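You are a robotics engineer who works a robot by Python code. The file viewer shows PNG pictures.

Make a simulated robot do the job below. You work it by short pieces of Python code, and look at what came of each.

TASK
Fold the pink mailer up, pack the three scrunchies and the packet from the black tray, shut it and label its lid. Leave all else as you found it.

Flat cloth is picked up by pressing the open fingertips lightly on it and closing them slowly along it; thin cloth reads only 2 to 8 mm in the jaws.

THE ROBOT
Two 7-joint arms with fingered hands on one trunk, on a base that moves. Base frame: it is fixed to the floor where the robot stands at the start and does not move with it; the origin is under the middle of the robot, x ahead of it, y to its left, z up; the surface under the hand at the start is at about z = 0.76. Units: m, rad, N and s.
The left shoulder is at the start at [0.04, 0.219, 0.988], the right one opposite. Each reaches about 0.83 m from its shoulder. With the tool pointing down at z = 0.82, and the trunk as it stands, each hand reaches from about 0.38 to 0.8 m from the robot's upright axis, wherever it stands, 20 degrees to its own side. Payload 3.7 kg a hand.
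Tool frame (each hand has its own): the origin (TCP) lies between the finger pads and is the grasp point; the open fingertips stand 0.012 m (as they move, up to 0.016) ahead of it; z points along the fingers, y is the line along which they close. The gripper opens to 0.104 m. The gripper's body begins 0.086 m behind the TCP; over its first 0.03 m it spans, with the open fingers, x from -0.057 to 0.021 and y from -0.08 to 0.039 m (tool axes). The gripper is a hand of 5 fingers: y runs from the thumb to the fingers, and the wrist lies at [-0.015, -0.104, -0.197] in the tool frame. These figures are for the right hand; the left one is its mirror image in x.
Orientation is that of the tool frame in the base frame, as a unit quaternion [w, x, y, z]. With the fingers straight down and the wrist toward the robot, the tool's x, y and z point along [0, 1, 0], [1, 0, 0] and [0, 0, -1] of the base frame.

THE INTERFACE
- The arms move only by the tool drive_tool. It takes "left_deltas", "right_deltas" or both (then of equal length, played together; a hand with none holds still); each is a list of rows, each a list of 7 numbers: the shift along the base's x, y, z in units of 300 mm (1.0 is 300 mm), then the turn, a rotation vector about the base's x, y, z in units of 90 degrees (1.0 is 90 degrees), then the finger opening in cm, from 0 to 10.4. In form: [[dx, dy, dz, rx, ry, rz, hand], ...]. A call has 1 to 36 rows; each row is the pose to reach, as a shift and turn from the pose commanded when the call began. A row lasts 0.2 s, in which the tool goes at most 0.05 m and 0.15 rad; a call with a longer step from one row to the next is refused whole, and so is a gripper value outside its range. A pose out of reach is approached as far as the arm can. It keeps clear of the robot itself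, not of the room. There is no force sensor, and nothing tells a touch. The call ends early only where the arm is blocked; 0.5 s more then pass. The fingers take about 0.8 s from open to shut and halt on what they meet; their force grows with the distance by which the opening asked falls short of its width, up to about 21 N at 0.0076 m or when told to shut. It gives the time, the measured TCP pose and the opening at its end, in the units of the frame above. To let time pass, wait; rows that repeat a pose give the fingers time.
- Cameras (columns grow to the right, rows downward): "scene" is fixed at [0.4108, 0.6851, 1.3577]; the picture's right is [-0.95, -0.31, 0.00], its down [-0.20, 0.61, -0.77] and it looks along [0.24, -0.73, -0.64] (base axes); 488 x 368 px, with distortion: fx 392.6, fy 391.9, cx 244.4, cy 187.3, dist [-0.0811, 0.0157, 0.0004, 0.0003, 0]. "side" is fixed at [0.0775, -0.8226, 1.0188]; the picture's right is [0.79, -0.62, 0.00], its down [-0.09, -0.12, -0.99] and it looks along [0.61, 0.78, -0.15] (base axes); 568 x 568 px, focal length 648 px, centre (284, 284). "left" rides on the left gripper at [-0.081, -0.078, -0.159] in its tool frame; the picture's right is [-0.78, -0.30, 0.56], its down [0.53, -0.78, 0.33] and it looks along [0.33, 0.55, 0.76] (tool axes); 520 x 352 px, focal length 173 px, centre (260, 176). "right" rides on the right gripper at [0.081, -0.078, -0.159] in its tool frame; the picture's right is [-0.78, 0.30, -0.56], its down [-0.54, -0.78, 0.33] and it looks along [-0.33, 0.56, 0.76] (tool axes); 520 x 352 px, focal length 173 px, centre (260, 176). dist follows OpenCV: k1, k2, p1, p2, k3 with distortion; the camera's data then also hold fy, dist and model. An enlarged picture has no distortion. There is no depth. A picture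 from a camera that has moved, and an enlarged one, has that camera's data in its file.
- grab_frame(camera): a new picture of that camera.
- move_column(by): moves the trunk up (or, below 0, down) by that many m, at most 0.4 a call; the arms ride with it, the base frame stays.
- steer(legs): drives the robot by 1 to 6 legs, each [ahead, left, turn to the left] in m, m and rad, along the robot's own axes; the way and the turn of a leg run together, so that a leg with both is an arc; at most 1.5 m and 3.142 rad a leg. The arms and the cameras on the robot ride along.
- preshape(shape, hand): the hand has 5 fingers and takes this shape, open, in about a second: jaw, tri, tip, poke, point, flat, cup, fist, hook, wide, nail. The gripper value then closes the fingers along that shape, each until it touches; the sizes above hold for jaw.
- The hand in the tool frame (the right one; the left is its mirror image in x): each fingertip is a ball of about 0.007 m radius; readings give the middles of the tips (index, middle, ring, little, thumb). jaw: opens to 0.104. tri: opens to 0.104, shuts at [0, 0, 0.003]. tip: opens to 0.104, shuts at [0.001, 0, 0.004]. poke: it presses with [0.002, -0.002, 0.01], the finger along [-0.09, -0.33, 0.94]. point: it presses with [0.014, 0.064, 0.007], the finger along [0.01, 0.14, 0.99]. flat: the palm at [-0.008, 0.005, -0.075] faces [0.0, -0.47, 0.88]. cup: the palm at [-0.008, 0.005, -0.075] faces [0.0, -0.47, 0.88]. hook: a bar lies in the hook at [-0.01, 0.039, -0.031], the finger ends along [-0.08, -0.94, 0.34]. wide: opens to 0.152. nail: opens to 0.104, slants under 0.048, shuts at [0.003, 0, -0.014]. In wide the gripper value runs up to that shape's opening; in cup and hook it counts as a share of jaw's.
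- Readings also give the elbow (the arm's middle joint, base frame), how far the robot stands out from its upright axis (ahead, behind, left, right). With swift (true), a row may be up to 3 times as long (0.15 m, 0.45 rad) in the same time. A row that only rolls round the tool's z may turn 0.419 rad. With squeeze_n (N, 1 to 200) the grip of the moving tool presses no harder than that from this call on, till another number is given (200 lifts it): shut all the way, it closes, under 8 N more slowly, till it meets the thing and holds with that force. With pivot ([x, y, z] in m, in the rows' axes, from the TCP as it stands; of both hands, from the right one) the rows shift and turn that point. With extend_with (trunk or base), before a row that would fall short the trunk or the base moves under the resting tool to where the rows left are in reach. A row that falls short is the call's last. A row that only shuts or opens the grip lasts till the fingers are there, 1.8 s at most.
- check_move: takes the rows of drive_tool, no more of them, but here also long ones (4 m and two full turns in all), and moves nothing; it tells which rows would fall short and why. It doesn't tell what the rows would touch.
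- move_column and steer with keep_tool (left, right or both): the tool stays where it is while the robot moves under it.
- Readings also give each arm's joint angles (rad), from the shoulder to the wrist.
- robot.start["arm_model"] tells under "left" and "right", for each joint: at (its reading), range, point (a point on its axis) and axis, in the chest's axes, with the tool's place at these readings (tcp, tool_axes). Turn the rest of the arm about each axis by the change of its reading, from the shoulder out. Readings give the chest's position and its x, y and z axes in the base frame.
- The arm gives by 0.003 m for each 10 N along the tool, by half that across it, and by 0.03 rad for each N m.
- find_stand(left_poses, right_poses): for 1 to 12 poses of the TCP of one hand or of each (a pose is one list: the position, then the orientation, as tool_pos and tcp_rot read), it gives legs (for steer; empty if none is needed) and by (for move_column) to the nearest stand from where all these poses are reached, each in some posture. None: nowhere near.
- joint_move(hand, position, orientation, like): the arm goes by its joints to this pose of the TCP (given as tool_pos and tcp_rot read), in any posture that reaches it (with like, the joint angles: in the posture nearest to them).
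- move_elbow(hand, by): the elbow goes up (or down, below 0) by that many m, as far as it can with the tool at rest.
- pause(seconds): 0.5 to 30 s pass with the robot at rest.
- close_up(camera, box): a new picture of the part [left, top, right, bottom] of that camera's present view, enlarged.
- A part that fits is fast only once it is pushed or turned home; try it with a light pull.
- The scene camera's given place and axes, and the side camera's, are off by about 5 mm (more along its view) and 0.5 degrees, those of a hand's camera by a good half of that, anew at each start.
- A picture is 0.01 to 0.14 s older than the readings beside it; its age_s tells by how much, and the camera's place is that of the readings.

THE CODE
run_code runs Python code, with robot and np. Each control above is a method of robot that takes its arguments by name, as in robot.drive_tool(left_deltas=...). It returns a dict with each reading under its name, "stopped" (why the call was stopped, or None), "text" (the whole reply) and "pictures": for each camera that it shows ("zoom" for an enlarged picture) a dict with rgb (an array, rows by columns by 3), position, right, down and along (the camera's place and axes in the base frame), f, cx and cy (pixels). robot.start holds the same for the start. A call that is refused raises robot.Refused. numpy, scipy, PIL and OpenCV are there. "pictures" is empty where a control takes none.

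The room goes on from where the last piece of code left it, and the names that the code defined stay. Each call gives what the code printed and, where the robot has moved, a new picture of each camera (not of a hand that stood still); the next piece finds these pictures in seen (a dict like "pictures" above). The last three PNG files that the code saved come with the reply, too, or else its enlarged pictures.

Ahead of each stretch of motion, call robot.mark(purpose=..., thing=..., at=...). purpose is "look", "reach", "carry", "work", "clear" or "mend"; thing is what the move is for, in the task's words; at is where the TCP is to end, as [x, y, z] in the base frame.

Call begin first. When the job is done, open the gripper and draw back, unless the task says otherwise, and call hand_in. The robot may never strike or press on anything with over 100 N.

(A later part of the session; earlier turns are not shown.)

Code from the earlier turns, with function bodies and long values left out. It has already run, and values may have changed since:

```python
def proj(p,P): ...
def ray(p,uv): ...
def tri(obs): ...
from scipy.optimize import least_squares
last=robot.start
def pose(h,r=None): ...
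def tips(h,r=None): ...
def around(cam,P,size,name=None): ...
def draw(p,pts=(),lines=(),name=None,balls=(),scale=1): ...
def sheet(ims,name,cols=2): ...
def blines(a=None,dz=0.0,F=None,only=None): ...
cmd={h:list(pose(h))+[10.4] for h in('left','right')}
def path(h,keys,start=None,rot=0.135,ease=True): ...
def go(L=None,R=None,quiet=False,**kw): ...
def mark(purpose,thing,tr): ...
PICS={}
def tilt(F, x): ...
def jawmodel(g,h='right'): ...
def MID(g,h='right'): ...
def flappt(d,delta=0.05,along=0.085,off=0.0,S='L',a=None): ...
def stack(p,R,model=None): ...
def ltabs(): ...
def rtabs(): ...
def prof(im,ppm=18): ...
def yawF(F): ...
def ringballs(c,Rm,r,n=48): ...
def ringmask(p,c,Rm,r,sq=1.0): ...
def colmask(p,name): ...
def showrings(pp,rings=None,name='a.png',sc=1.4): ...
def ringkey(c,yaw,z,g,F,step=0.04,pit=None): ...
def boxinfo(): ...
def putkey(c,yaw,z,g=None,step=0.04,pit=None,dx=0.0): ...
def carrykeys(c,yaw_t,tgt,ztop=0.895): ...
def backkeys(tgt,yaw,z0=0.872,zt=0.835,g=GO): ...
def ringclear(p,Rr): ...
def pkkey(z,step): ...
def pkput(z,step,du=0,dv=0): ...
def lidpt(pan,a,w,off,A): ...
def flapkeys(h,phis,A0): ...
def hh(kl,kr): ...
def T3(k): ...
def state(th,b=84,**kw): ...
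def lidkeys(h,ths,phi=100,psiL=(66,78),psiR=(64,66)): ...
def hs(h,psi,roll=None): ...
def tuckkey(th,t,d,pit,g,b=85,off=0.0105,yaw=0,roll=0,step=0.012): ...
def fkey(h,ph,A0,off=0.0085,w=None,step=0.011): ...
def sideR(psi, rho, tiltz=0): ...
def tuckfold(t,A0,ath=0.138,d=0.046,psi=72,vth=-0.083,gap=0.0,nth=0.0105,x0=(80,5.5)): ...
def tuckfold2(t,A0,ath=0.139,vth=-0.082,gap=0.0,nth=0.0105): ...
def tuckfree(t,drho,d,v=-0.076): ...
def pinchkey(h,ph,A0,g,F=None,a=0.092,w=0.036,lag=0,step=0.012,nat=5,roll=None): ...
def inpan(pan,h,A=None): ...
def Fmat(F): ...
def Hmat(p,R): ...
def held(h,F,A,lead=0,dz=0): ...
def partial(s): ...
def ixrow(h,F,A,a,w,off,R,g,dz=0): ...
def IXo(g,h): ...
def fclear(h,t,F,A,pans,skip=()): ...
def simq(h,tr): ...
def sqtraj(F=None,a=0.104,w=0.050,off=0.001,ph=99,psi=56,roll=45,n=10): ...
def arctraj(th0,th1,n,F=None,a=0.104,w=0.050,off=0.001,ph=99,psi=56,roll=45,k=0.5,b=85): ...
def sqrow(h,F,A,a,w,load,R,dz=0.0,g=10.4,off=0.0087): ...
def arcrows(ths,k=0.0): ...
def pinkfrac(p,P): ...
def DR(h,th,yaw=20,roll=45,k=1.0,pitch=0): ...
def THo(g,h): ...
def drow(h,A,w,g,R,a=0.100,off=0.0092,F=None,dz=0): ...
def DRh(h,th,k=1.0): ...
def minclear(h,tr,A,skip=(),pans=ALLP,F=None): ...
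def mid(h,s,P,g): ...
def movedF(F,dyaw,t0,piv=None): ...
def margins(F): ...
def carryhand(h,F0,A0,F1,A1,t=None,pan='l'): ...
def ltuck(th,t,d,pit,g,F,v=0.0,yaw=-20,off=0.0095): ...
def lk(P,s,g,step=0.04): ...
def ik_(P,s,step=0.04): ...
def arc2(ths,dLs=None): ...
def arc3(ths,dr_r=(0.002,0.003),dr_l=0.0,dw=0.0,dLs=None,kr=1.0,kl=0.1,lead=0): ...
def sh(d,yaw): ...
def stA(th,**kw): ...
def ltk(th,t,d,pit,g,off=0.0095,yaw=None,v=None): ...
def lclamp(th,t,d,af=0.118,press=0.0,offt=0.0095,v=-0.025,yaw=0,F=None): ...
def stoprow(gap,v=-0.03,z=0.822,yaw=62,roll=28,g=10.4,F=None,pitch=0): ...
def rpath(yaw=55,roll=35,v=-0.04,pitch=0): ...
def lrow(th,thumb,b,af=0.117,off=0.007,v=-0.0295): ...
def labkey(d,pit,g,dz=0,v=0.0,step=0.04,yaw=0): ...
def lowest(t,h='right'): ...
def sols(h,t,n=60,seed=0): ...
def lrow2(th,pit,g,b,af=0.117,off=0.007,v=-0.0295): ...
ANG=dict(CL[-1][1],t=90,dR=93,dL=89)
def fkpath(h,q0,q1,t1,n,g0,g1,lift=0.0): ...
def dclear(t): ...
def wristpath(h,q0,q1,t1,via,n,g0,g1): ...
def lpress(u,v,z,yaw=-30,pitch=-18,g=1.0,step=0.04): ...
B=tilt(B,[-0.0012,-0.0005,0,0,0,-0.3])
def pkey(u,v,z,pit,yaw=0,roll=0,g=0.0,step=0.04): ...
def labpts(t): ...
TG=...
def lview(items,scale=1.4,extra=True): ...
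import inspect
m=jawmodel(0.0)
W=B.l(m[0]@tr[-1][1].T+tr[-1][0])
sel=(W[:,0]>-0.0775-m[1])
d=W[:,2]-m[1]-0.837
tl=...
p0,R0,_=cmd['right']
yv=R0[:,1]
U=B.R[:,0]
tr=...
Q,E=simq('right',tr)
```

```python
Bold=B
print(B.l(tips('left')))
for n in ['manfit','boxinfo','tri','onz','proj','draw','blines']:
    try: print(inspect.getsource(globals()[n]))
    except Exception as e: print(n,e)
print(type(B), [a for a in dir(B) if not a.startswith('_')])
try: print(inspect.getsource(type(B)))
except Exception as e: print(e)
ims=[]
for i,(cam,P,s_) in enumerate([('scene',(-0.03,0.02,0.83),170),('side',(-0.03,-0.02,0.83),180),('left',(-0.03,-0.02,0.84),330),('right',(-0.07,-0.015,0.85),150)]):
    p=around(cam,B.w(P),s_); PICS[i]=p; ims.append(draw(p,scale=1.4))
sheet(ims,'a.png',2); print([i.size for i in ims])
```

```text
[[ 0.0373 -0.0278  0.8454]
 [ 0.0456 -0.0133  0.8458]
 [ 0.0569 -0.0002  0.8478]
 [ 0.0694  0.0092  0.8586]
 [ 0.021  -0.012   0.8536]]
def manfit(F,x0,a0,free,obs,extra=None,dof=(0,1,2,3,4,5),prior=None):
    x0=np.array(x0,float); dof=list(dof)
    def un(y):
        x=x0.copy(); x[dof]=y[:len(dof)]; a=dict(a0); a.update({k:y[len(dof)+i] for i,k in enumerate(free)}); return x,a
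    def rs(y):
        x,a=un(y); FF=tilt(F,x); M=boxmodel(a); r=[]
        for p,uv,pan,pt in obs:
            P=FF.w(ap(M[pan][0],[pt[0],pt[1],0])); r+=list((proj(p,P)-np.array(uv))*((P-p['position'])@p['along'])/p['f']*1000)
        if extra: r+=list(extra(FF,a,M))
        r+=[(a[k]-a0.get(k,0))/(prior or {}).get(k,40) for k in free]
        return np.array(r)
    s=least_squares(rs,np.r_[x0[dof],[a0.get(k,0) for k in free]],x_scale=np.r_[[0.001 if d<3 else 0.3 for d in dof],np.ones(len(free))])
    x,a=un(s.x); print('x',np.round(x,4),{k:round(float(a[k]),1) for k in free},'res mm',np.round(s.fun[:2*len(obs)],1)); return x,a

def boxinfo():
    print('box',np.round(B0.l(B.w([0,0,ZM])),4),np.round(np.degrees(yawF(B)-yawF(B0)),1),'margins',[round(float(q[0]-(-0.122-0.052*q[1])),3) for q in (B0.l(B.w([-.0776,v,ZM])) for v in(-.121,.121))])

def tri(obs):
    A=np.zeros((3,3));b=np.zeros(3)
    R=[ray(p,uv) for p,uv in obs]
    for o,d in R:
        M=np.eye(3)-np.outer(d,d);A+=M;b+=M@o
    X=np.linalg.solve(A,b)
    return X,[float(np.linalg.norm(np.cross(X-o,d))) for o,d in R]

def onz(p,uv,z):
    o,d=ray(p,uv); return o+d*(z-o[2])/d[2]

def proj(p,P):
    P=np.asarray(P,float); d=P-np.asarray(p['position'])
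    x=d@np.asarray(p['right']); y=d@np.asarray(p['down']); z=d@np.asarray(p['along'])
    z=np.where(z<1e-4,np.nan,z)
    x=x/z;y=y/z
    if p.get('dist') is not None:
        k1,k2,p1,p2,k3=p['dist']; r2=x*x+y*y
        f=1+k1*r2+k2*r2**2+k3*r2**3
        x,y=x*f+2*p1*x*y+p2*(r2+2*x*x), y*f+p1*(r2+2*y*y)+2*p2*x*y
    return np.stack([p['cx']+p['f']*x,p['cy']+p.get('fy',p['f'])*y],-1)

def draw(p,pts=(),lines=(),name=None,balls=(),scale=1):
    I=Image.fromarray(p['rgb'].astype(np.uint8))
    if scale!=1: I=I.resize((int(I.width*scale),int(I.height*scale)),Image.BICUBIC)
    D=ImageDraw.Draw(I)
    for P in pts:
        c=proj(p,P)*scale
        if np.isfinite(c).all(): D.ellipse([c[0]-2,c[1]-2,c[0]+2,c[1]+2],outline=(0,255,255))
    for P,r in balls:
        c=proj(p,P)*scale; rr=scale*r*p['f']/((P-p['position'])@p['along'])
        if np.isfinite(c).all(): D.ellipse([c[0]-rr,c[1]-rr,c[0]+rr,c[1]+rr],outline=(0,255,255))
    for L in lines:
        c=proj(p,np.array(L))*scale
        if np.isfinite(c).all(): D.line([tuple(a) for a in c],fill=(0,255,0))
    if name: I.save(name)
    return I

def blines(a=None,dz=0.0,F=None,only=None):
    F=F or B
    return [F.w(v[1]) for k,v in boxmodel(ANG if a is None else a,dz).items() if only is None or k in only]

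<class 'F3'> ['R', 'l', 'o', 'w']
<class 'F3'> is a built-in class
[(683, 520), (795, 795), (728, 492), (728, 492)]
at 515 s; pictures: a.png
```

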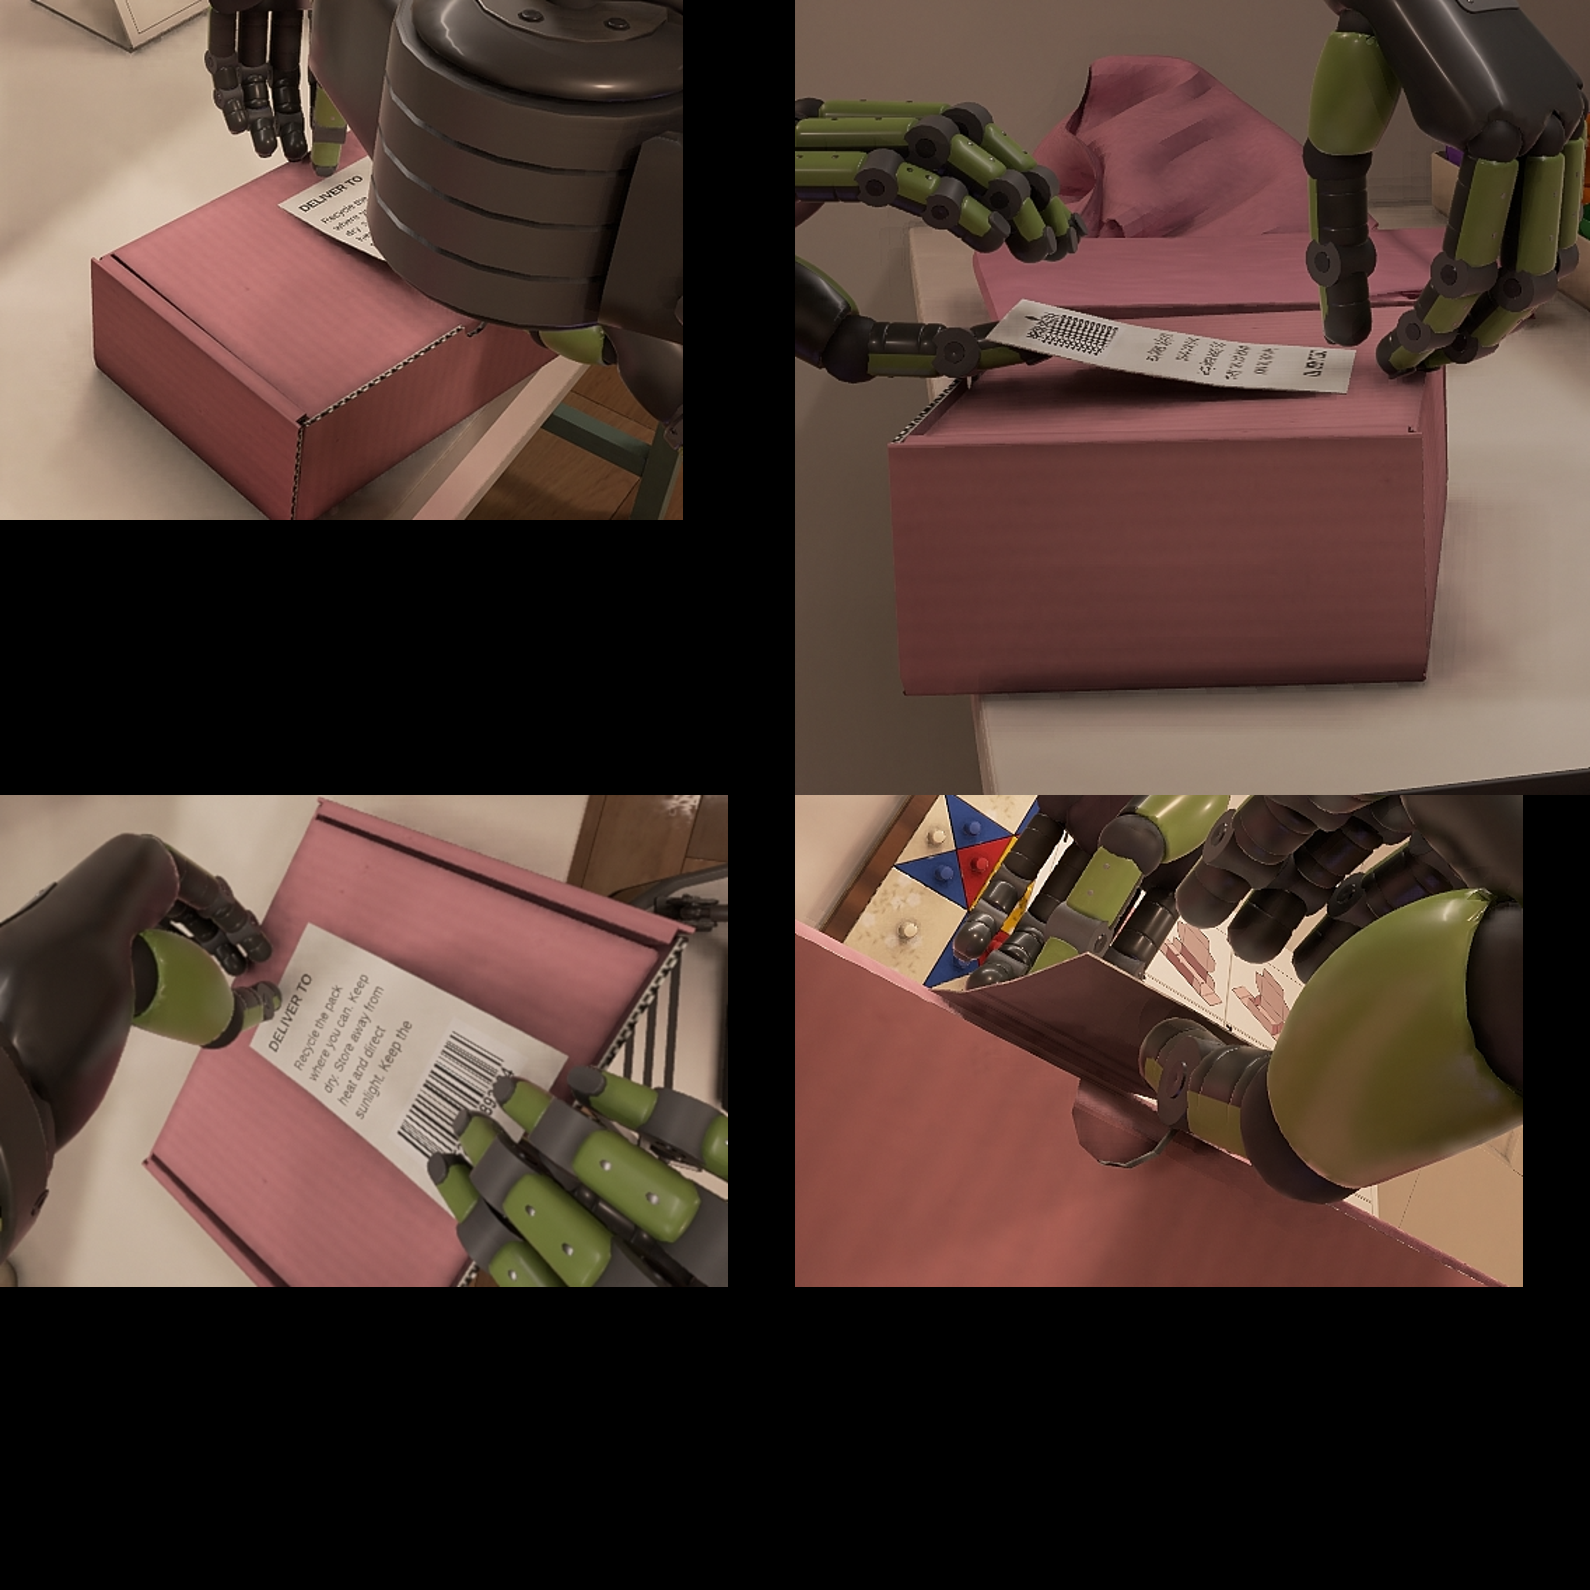

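```python
def px(i,x,y,s=1.4,w=795,h=795): return (np.array([x-(i%2)*w,y-(i//2)*h],float))/s
cor=[(0,(92,259),(0.0776,0.121,0.8385)),(0,(298,424),(-0.0776,0.121,0.8385)),(0,(95,365),(0.0776,0.121,0.7605)),
     (1,(890,445),(-0.0776,-0.121,0.8385)),(1,(1422,432),(0.0776,-0.121,0.8385)),(1,(903,695),(-0.0776,-0.121,0.7605)),(1,(1426,681),(0.0776,-0.121,0.7605)),
     (2,(319,799),(0.0776,-0.121,0.8385)),(2,(693,929),(-0.0776,-0.121,0.8385)),(2,(143,1163),(0.0776,0.121,0.8385))]
def fitbox(cor,F,dof=(0,1,5)):
    dof=list(dof)
    def rs(y):
        x=np.zeros(6); x[dof]=y; FF=tilt(F,x); r=[]
        for i,uv,P in cor:
            p=PICS[i]; W=FF.w(P); r+=list((proj(p,W)-px(i,*uv))*((W-p['position'])@p['along'])/p['f']*1000)
        return np.array(r)
    s=least_squares(rs,np.zeros(len(dof)),x_scale=[0.001 if d<3 else 0.3 for d in dof]); x=np.zeros(6); x[dof]=s.x
    print(np.round(x,4),np.round(s.fun,1)); return x
x=fitbox(cor,Bold); x6=fitbox(cor,Bold,(0,1,2,3,4,5))
Bn=tilt(Bold,x)
LB={'FR':[(1,(1346,392)),(2,(308,922))],'FL':[(1,(1356,350)),(2,(249,1046)),(0,(279,202))],'NR':[(1,(985,340)),(2,(569,1055))],'NL':[(1,(1023,299)),(3,(1089,953))]}
for k,o in LB.items():
    X,e=tri([(PICS[i],px(i,*uv)) for i,uv in o]); print(k,np.round(Bn.l(X),4),np.round(e,4))
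print(Bn.l(tips('right'))); print(Bn.l(tips('left')))
```

```text
[-0.0295  0.0018  0.      0.      0.      1.1292] [ 0.7 -1.6  1.2  1.3  0.7  0.3 -0.8 -0.3 -0.7  0.4 -0.8  1.5 -0.2  1.4 -2.6 -1.3 -0.2  0.9 -3.9  1.1]
[-0.0293  0.0012 -0.0005 -0.4298  0.1964  1.0621] [ 0.5 -0.7  0.7  1.8  1.2  1.1 -0.6 -1.  -0.4  0.2 -0.9  1.  -0.2  1.5 -2.8 -1.5 -0.1  0.9 -3.1 -0.2]
FR [ 0.0508 -0.0599  0.8389] [0.001 0.001]
FL [0.0498 0.016  0.8384] [0.0004 0.0016 0.0012]
NR [-0.0599 -0.0628  0.8587] [0.0005 0.0005]
NL [-0.0616  0.0168  0.8577] [0.0005 0.0005]
[[-0.0436 -0.0079  0.8839]
 [-0.0434 -0.0248  0.8844]
 [-0.0477 -0.0422  0.8862]
 [-0.0584 -0.0567  0.8897]
 [-0.0554 -0.0144  0.8492]]
[[ 0.0661 -0.0309  0.8454]
 [ 0.0747 -0.0166  0.8458]
 [ 0.0863 -0.0036  0.8478]
 [ 0.099   0.0055  0.8586]
 [ 0.0502 -0.0147  0.8536]]
at 515 s; pictures: none, as the robot has not moved
```

```python
B=Bn; boxinfo()
print(np.round(np.array(last['right_fingertips']),4), last['right_width'])
for uv in [(1346,392),(1290,391),(1240,390),(1200,388),(1150,378),(1100,366),(1050,355),(985,340)]:
    o,d=ray(PICS[1],px(1,*uv)); o=B.l(o); d=d@B.R; t=(-0.061-o[1])/d[1]; print('R edge',np.round(o+t*d,4))
ims=[]
for i,(cam,P,s_) in enumerate([('side',(-0.066,-0.014,0.845),60),('side',(0.025,-0.02,0.84),70),('left',(0.0,-0.02,0.84),260),('right',(-0.062,-0.014,0.848),70)]):
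    p=around(cam,B.w(P),s_); PICS[i]=p; ims.append(draw(p,scale=1.4,lines=(blines(ANG,only=['l'])+[B.w(TG)]) if i==2 else []))
sheet(ims,'a.png',2)
```

```text
box [-0.038  -0.055   0.7615] -10.1 margins [-0.022, 0.033]
[[ 0.006   0.0164  0.0036]
 [-0.0109  0.017   0.0039]
 [-0.0283  0.0177 -0.0004]
 [-0.043   0.0182 -0.0114]
 [-0.0007 -0.0202  0.0018]] 0.024
R edge [ 0.0519 -0.061   0.8394]
R edge [ 0.0343 -0.061   0.8401]
R edge [ 0.0186 -0.061   0.8407]
R edge [ 0.0062 -0.061   0.8416]
R edge [-0.0093 -0.061   0.8451]
R edge [-0.0247 -0.061   0.8493]
R edge [-0.04   -0.061   0.8531]
R edge [-0.0598 -0.061   0.8582]
at 515 s; pictures: a.png
```

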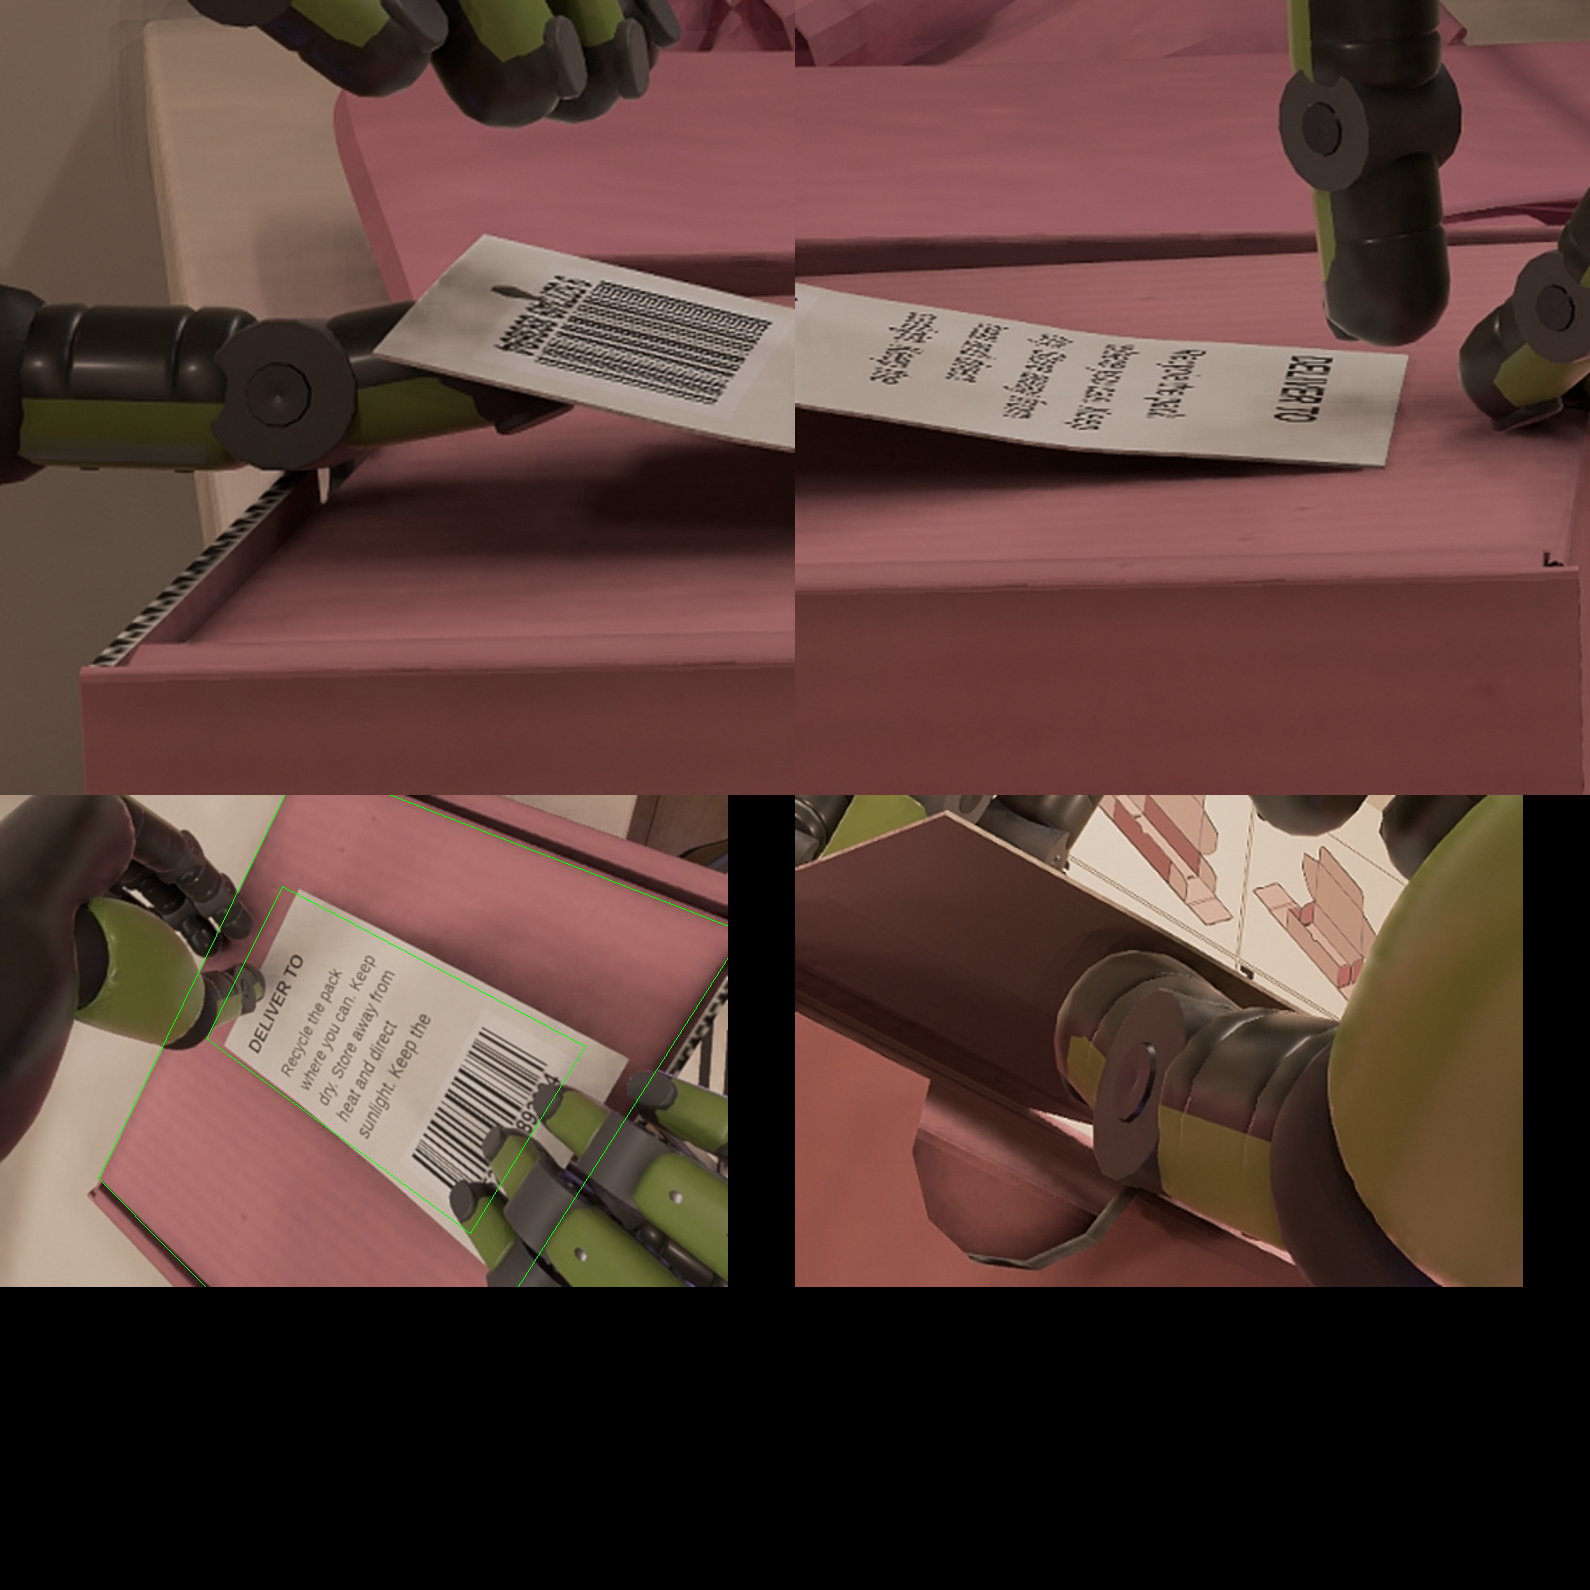

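```python
r=robot.grab_frame(camera='right'); print(r['text'][:1500]); print([k for k in r.keys()])
P_,R_=pose('right')
p=PICS[0]
# thumb knuckle from the side zoom
for nm,uv in [('knuckle centre',(281,395)),('knuckle bottom',(283,470)),('knuckle top',(283,320)),('nail',(505,433)),('green bottom',(100,468)),('spot',(510,292))]:
    o,d=ray(p,px(0,*uv)); o=B.l(o); d=d@B.R
    for v in(-0.0235,-0.0144):
        t=(v-o[1])/d[1]; print(nm,np.round(o+t*d,4),end=' ')
    print()
print('wall top px',[np.round(proj(p,B.w([u,v,0.8385]))*1.4) for u,v in[(-0.0776,-0.121),(-0.0776,-0.0235),(-0.0745,-0.0235),(-0.0776,-0.0144),(-0.0745,-0.011)]])
```

```text
taken
['stopped', 'text', 'taken', 'pictures']
knuckle centre [-0.0769 -0.0235  0.8475] knuckle centre [-0.0788 -0.0144  0.8458] 
knuckle bottom [-0.0771 -0.0235  0.8392] knuckle bottom [-0.079  -0.0144  0.8374] 
knuckle top [-0.0763 -0.0235  0.8558] knuckle top [-0.0782 -0.0144  0.8542] 
nail [-0.0532 -0.0235  0.8428] nail [-0.0548 -0.0144  0.8411] 
green bottom [-0.0966 -0.0235  0.8398] green bottom [-0.0986 -0.0144  0.838 ] 
spot [-0.052  -0.0235  0.8585] spot [-0.0536 -0.0144  0.8569] 
wall top px [array([ 78., 669.]), array([278., 476.]), array([307., 476.]), array([295., 460.]), array([330., 454.])]
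at 515 s; pictures: none, as the robot has not moved
```

```python
p0,R0,_=cmd['right']; U=B.R[:,0]; V=B.R[:,1]; Z=np.array([0,0,1.])
tr=[[p0+Z*0.003+U*0.001,R0,1.8],[p0+Z*0.005+U*0.005+V*0.001,R0,1.8],[p0+Z*0.005+U*0.009+V*0.002,R0,1.8]]
mark('mend','label',tr)
go(R=tr)
print(np.round(np.array(last['right_fingertips']),4), last['right_width'])
print(B.l(tips('right')))
ims=[]
for i,(cam,P,s_) in enumerate([('side',(-0.05,-0.014,0.845),75),('side',(0.025,-0.02,0.84),75),('left',(0.0,-0.02,0.84),260),('scene',(0.0,0.02,0.84),130)]):
    p=around(cam,B.w(P),s_); PICS[i]=p; ims.append(draw(p,scale=1.4,lines=(blines(ANG,only=['l'])+[B.w(TG)]) if i>=1 else []))
sheet(ims,'a.png',2)
```

```text
>> right joints allow a turn about the tool's z of: [0.524, -1.571]
left tcp [ 0.0612 -0.0214  0.853 ] err mm [-0.7  0.2  2.9] rot [-0.005 -0.002 -0.007] w 0.0087 q [ 1.57  0.08 -1.66  1.1   1.57 -1.16  0.11] elb [-0.21  0.17  1.1 ]
right tcp [-0.0427 -0.0122  0.8743] err mm [-1.8  0.1  0.6] rot [-0.001 -0.004 -0.   ] w 0.0203 q [ 0.39  0.08 -1.31  1.69  1.58  1.67 -1.76] elb [-0.23 -0.32  0.81]
[[ 0.006   0.0164  0.0036]
 [-0.0109  0.017   0.0039]
 [-0.0283  0.0177 -0.0004]
 [-0.043   0.0182 -0.0114]
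 [ 0.0004 -0.0197  0.0035]] 0.0203
[[-0.0347 -0.0064  0.8891]
 [-0.0346 -0.0233  0.8896]
 [-0.0389 -0.0406  0.8915]
 [-0.0496 -0.0551  0.895 ]
 [-0.0447 -0.0118  0.8544]]
at 517 s; pictures: scene, right, side, a.png
```

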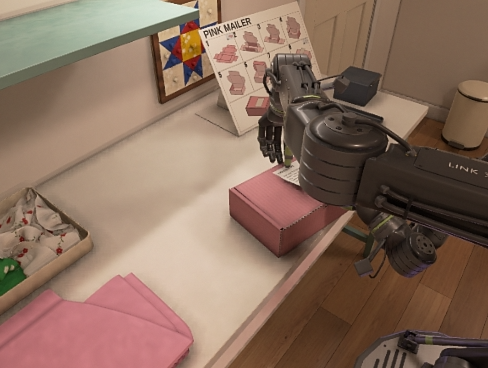

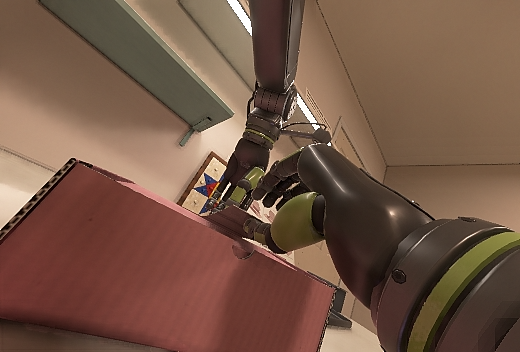

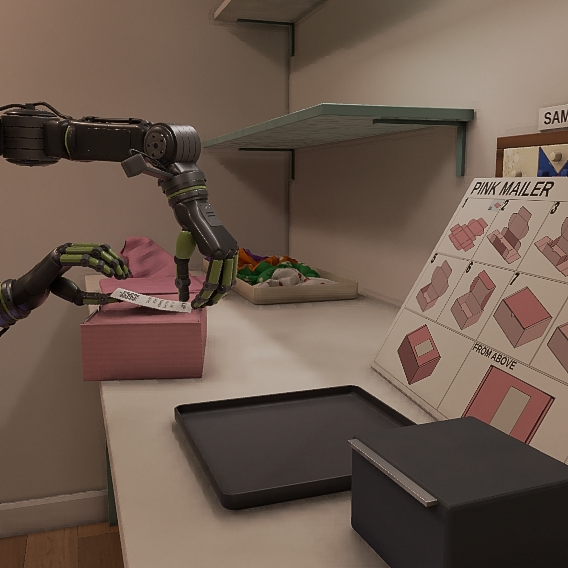

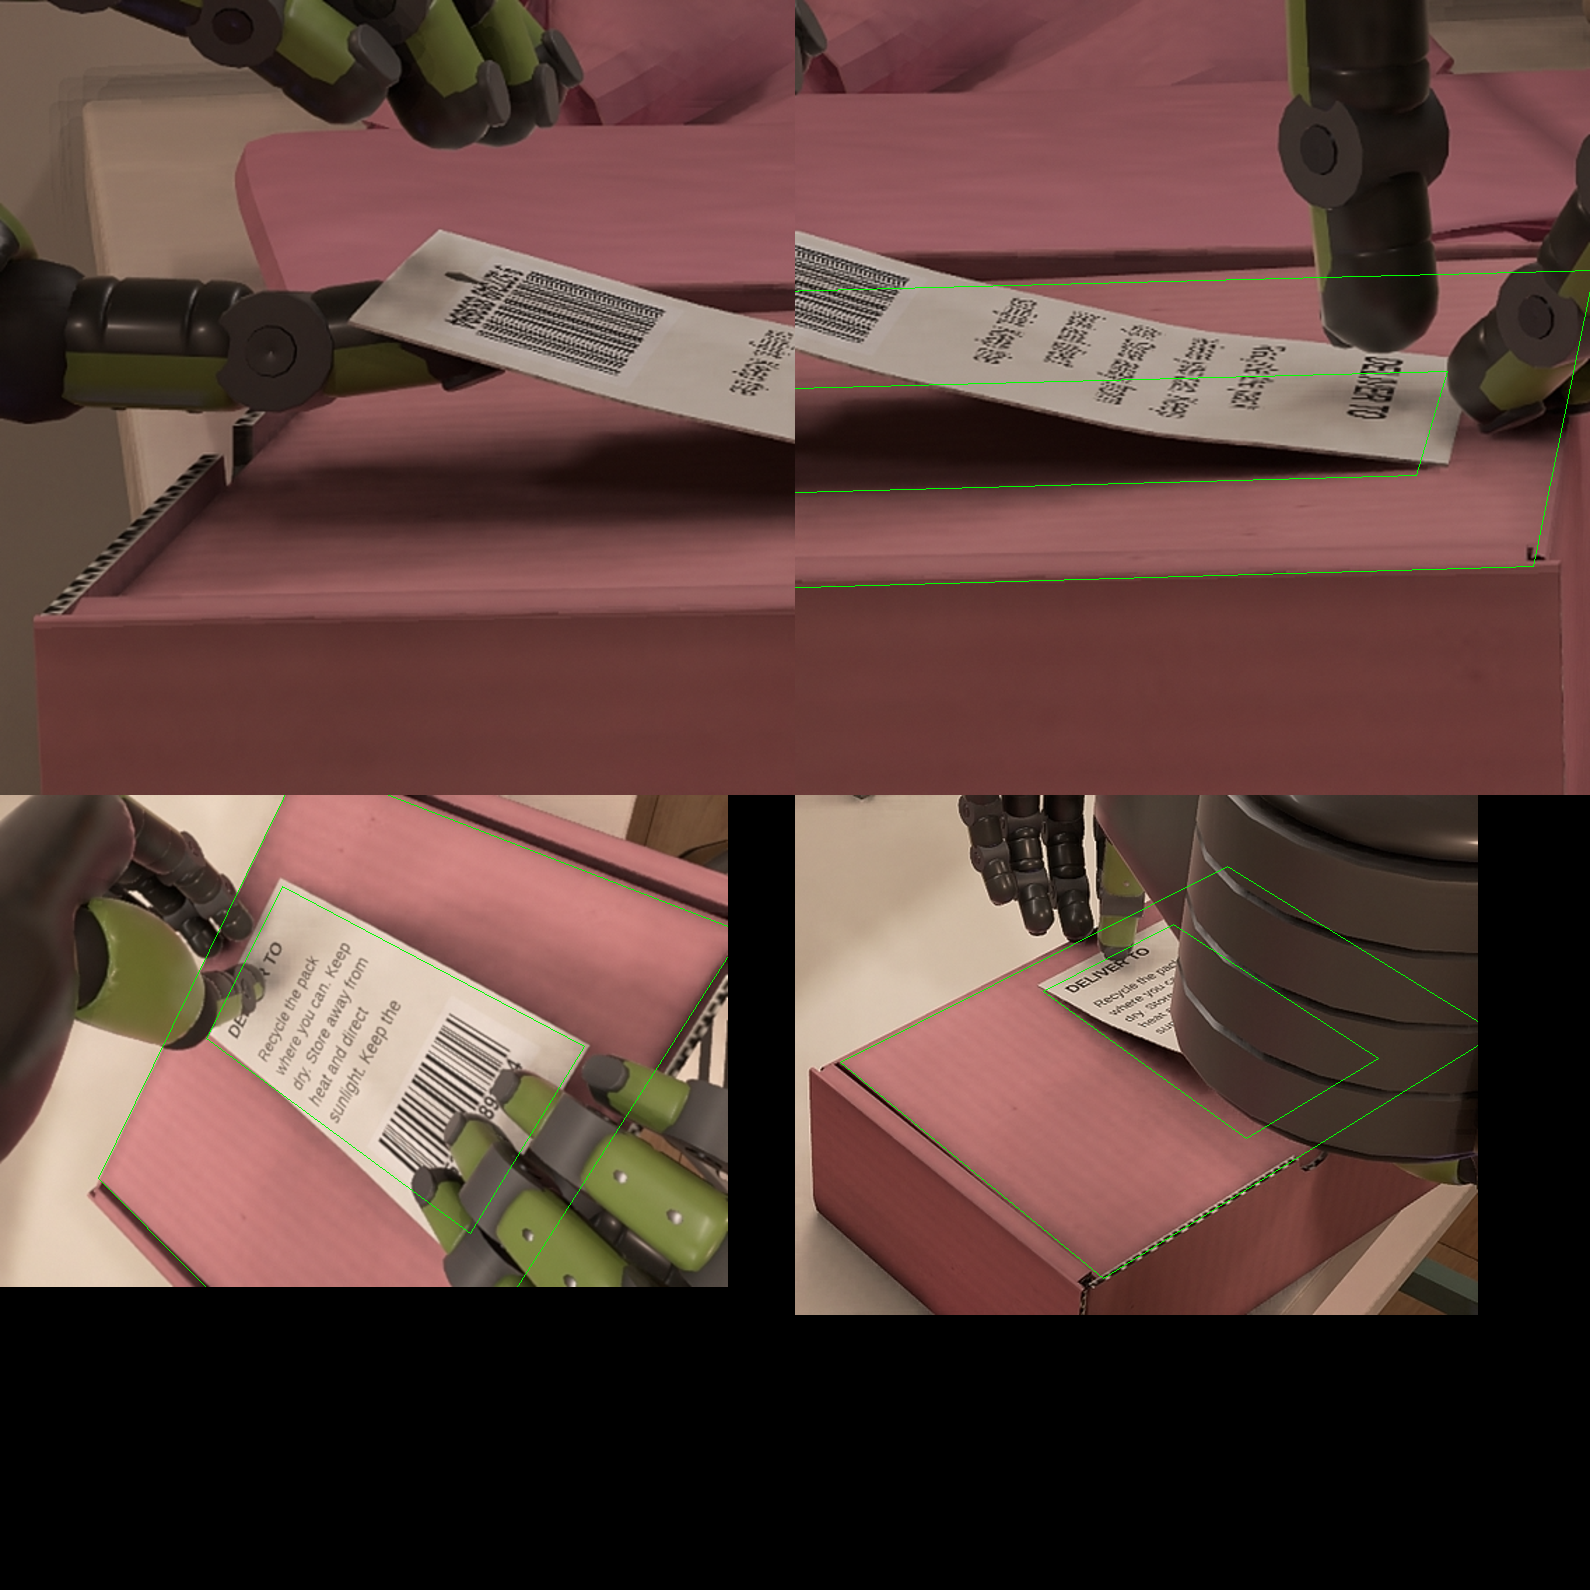

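```python
tl=path('left',[lpress(0.064,-0.031,0.854,step=0.010),lpress(0.040,-0.030,0.861,step=0.025),lpress(0.017,-0.029,0.856,step=0.02),lpress(0.016,-0.029,0.847,step=0.008),lpress(0.016,-0.029,0.8408,step=0.005)])
Q,E=simq('left',tl); print(len(tl),E,np.round(Q[[0,-1]],2))
mR=jawmodel(1.8,'right'); WR=mR[0]@cmd['right'][1].T+cmd['right'][0]; mL=jawmodel(1.0,'left')
def hgap(t,WR=WR,mR=mR,mL=mL):
    WL=mL[0]@t[1].T+t[0]; D=np.linalg.norm(WL[:,None]-WR[None],axis=2)-mL[1][:,None]-mR[1][None]; i,j=np.unravel_index(D.argmin(),D.shape); return round(D.min()*1000),mL[3][mL[2][i]],mR[3][mR[2][j]]
print([hgap(t) for t in tl[-4:]])
mark('work','label',tl)
go(L=tl+[tl[-1]])
print(B.l(tips('left')))
def look4():
    ims=[]
    for i,(cam,P,s_) in enumerate([('side',(-0.05,-0.014,0.845),75),('side',(0.025,-0.02,0.84),75),('left',(0.0,-0.02,0.84),300),('scene',(0.0,0.02,0.84),130)]):
        p=around(cam,B.w(P),s_); PICS[i]=p; ims.append(draw(p,scale=1.4,lines=(blines(ANG,only=['l'])+[B.w(TG)]) if i>=2 else []))
    sheet(ims,'a.png',2)
look4()
```

```text
6 3.1884640082875473e-06 [[ 1.57  0.08 -1.65  1.1   1.56 -1.17  0.13]
 [ 1.55  0.23 -1.65  1.42  1.46 -1.17  0.32]]
[(16, 'th3', 'ix2'), (6, 'th3', 'ix2'), (3, 'th3', 'ix'), (2, 'th3', 'ix')]
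  >> left joints allow a turn about the tool's z of: [1.222, -1.92]
left tcp [ 0.0111 -0.0195  0.8502] err mm [ 1.2 -0.9  2.1] rot [-0.009 -0.003 -0.003] w 0.0094 q [ 1.61  0.22 -1.71  1.42  1.53 -1.12  0.33] elb [-0.23  0.22  1.11]
right tcp [-0.0423 -0.0136  0.8737] err mm [-1.3 -1.3  0. ] rot [-0.001 -0.004 -0.   ] w 0.0226 q [ 0.4   0.08 -1.32  1.69  1.59  1.69 -1.76] elb [-0.22 -0.31  0.81]
[[ 0.0158 -0.0296  0.8443]
 [ 0.0252 -0.0149  0.8438]
 [ 0.0358 -0.0014  0.8453]
 [ 0.0482  0.0081  0.8561]
 [-0.0001 -0.0132  0.851 ]]
at 518 s; pictures: scene, left, side, a.png
```

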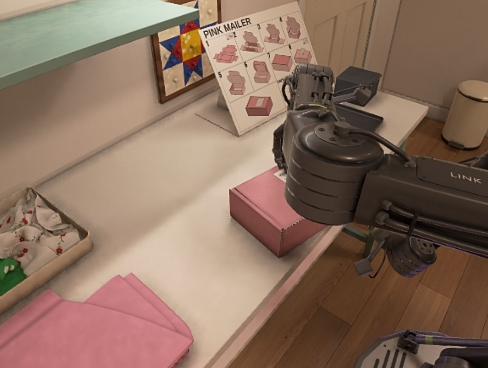

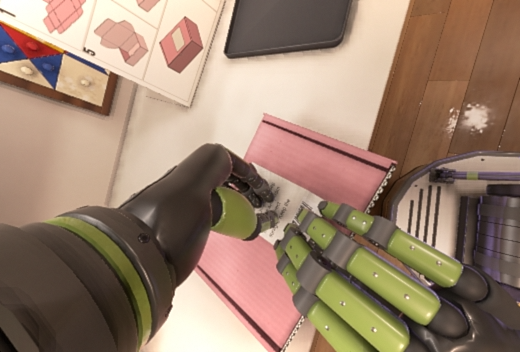

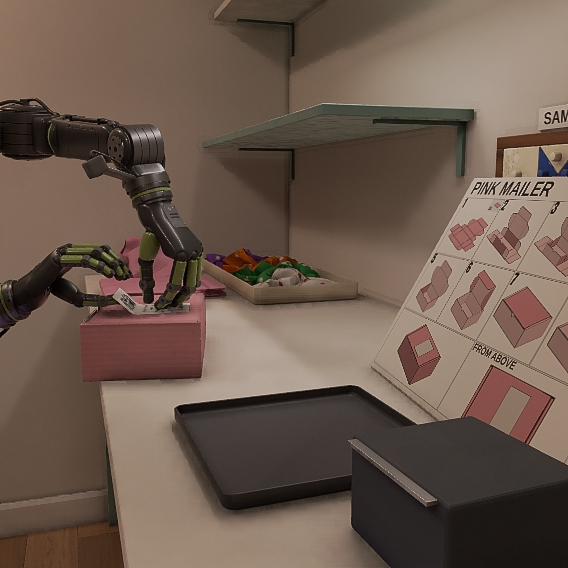

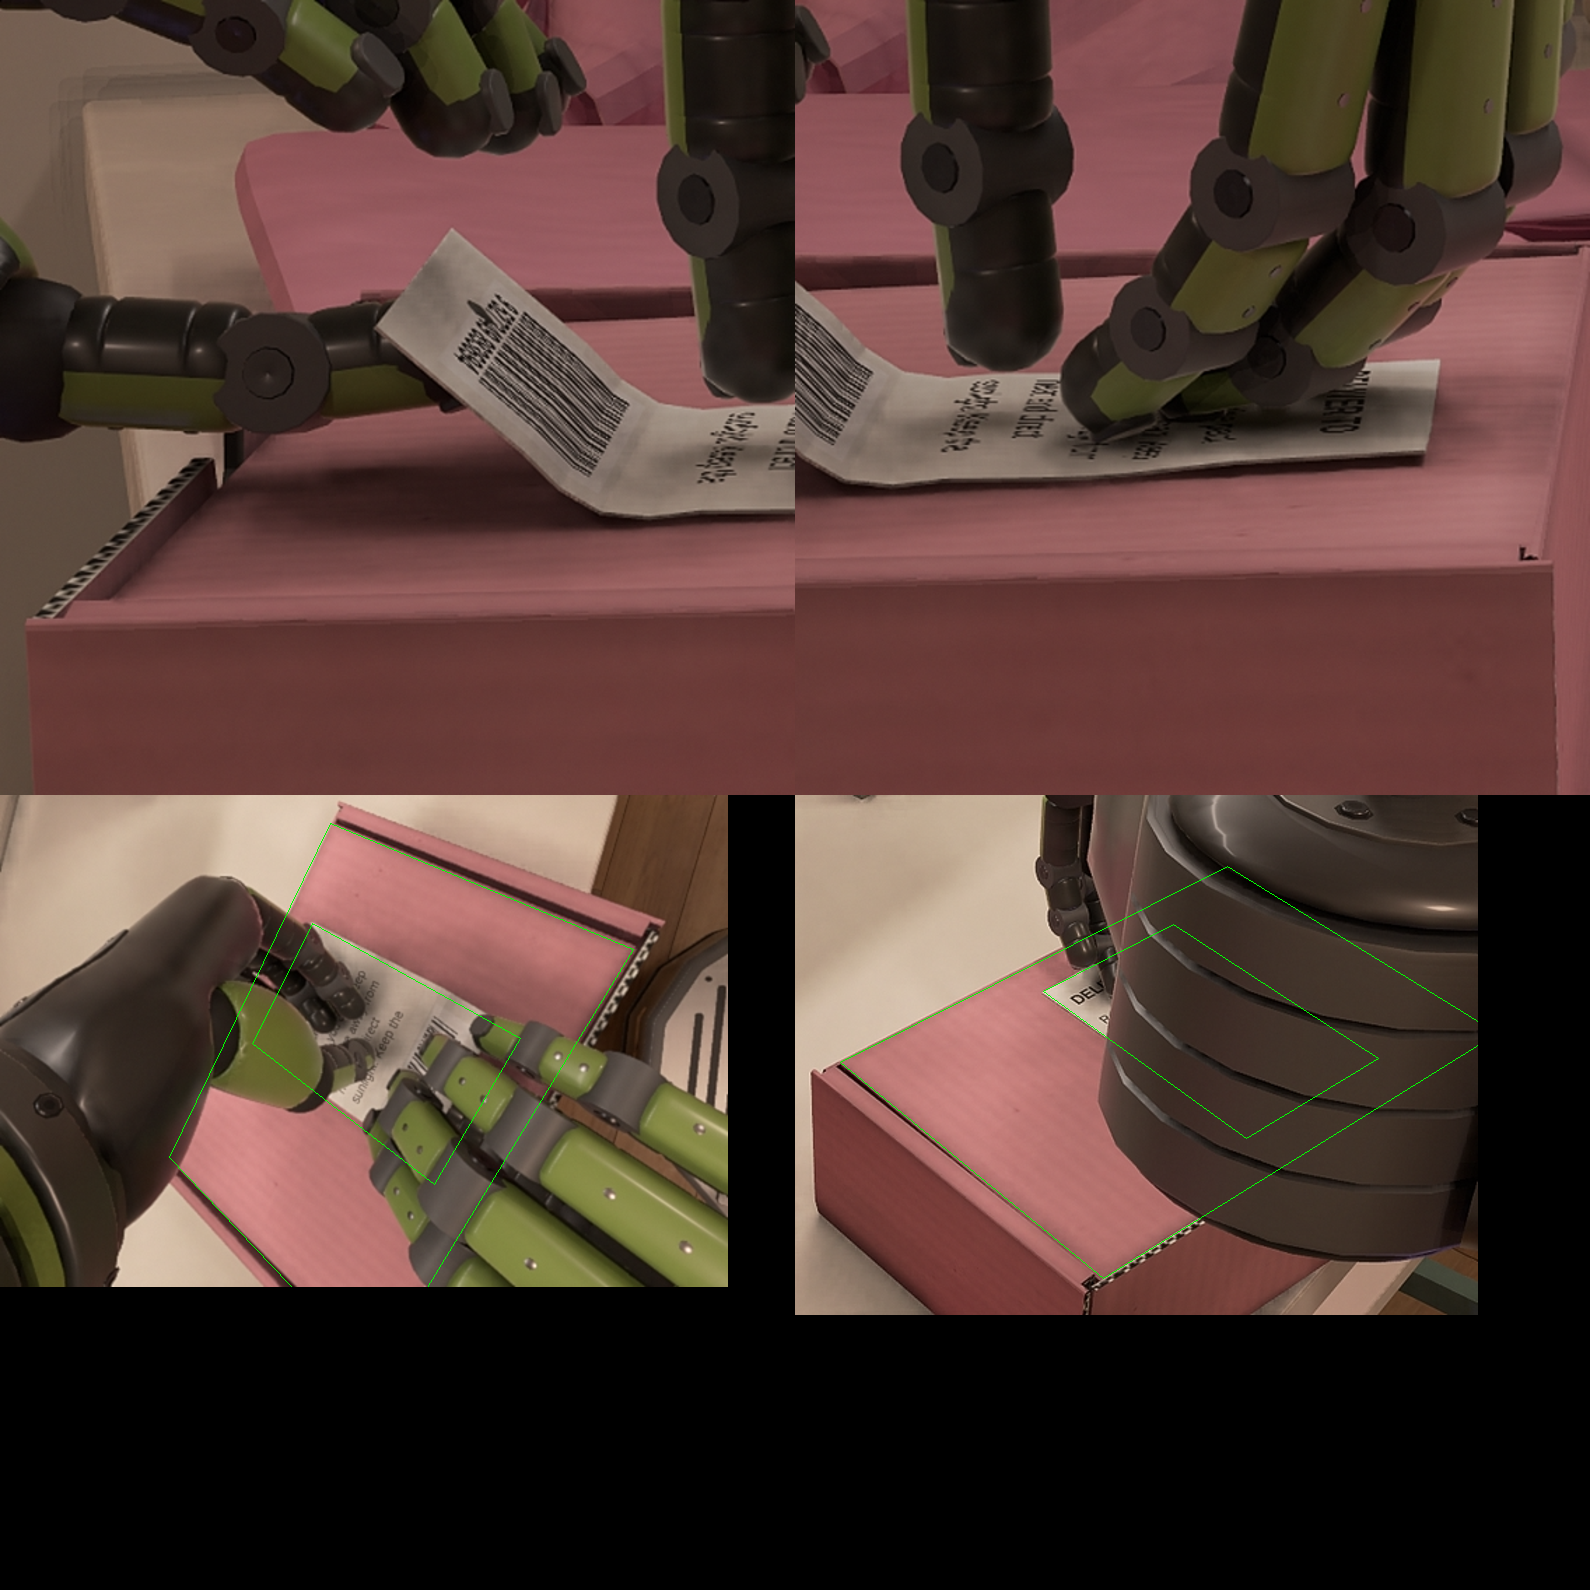

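```python
p=PICS[0]
for nm,uv in [('knuckle bottom',(283,432)),('green bottom',(120,428)),('spot',(478,312))]:
    o,d=ray(p,px(0,*uv)); o=B.l(o); d=d@B.R
    for v in(-0.021,-0.012):
        t=(v-o[1])/d[1]; print(nm,np.round(o+t*d,4),end=' ')
    print()
print(np.round(np.array(last['right_fingertips'])[4],4))
p0,R0,_=cmd['right']
tr=[[p0+Z*0.001-U*0.003,R0,1.8],[p0+Z*0.0015-U*0.006,R0,1.8],[p0+Z*0.002-U*0.009,R0,1.8]]
mark('clear','label',tr)
go(R=tr)
print(np.round(np.array(last['right_fingertips'])[4],4), B.l(tips('right'))[4])
look4()
```

```text
knuckle bottom [-0.0656 -0.021   0.8425] knuckle bottom [-0.0673 -0.012   0.8408] 
green bottom [-0.0873 -0.021   0.8434] green bottom [-0.0893 -0.012   0.8418] 
spot [-0.0387 -0.021   0.8587] spot [-0.0402 -0.012   0.8571] 
[-0.0004 -0.021   0.0035]
  >> right joints allow a turn about the tool's z of: [0.524, -1.571]
left tcp [ 0.0098 -0.0186  0.8508] err mm [-0.1 -0.1  2.7] rot [-0.01  -0.002 -0.005] w 0.0104 q [ 1.61  0.22 -1.71  1.42  1.53 -1.12  0.32] elb [-0.23  0.22  1.11]
right tcp [-0.0517 -0.0135  0.8755] err mm [-1.7 -1.2 -0.2] rot [-0.001 -0.004 -0.   ] w 0.0201 q [ 0.39  0.07 -1.33  1.7   1.57  1.7  -1.78] elb [-0.23 -0.31  0.8 ]
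[-0.0007 -0.0171  0.0022] [-0.0542 -0.0141  0.8584]
at 520 s; pictures: scene, right, side, a.png
```

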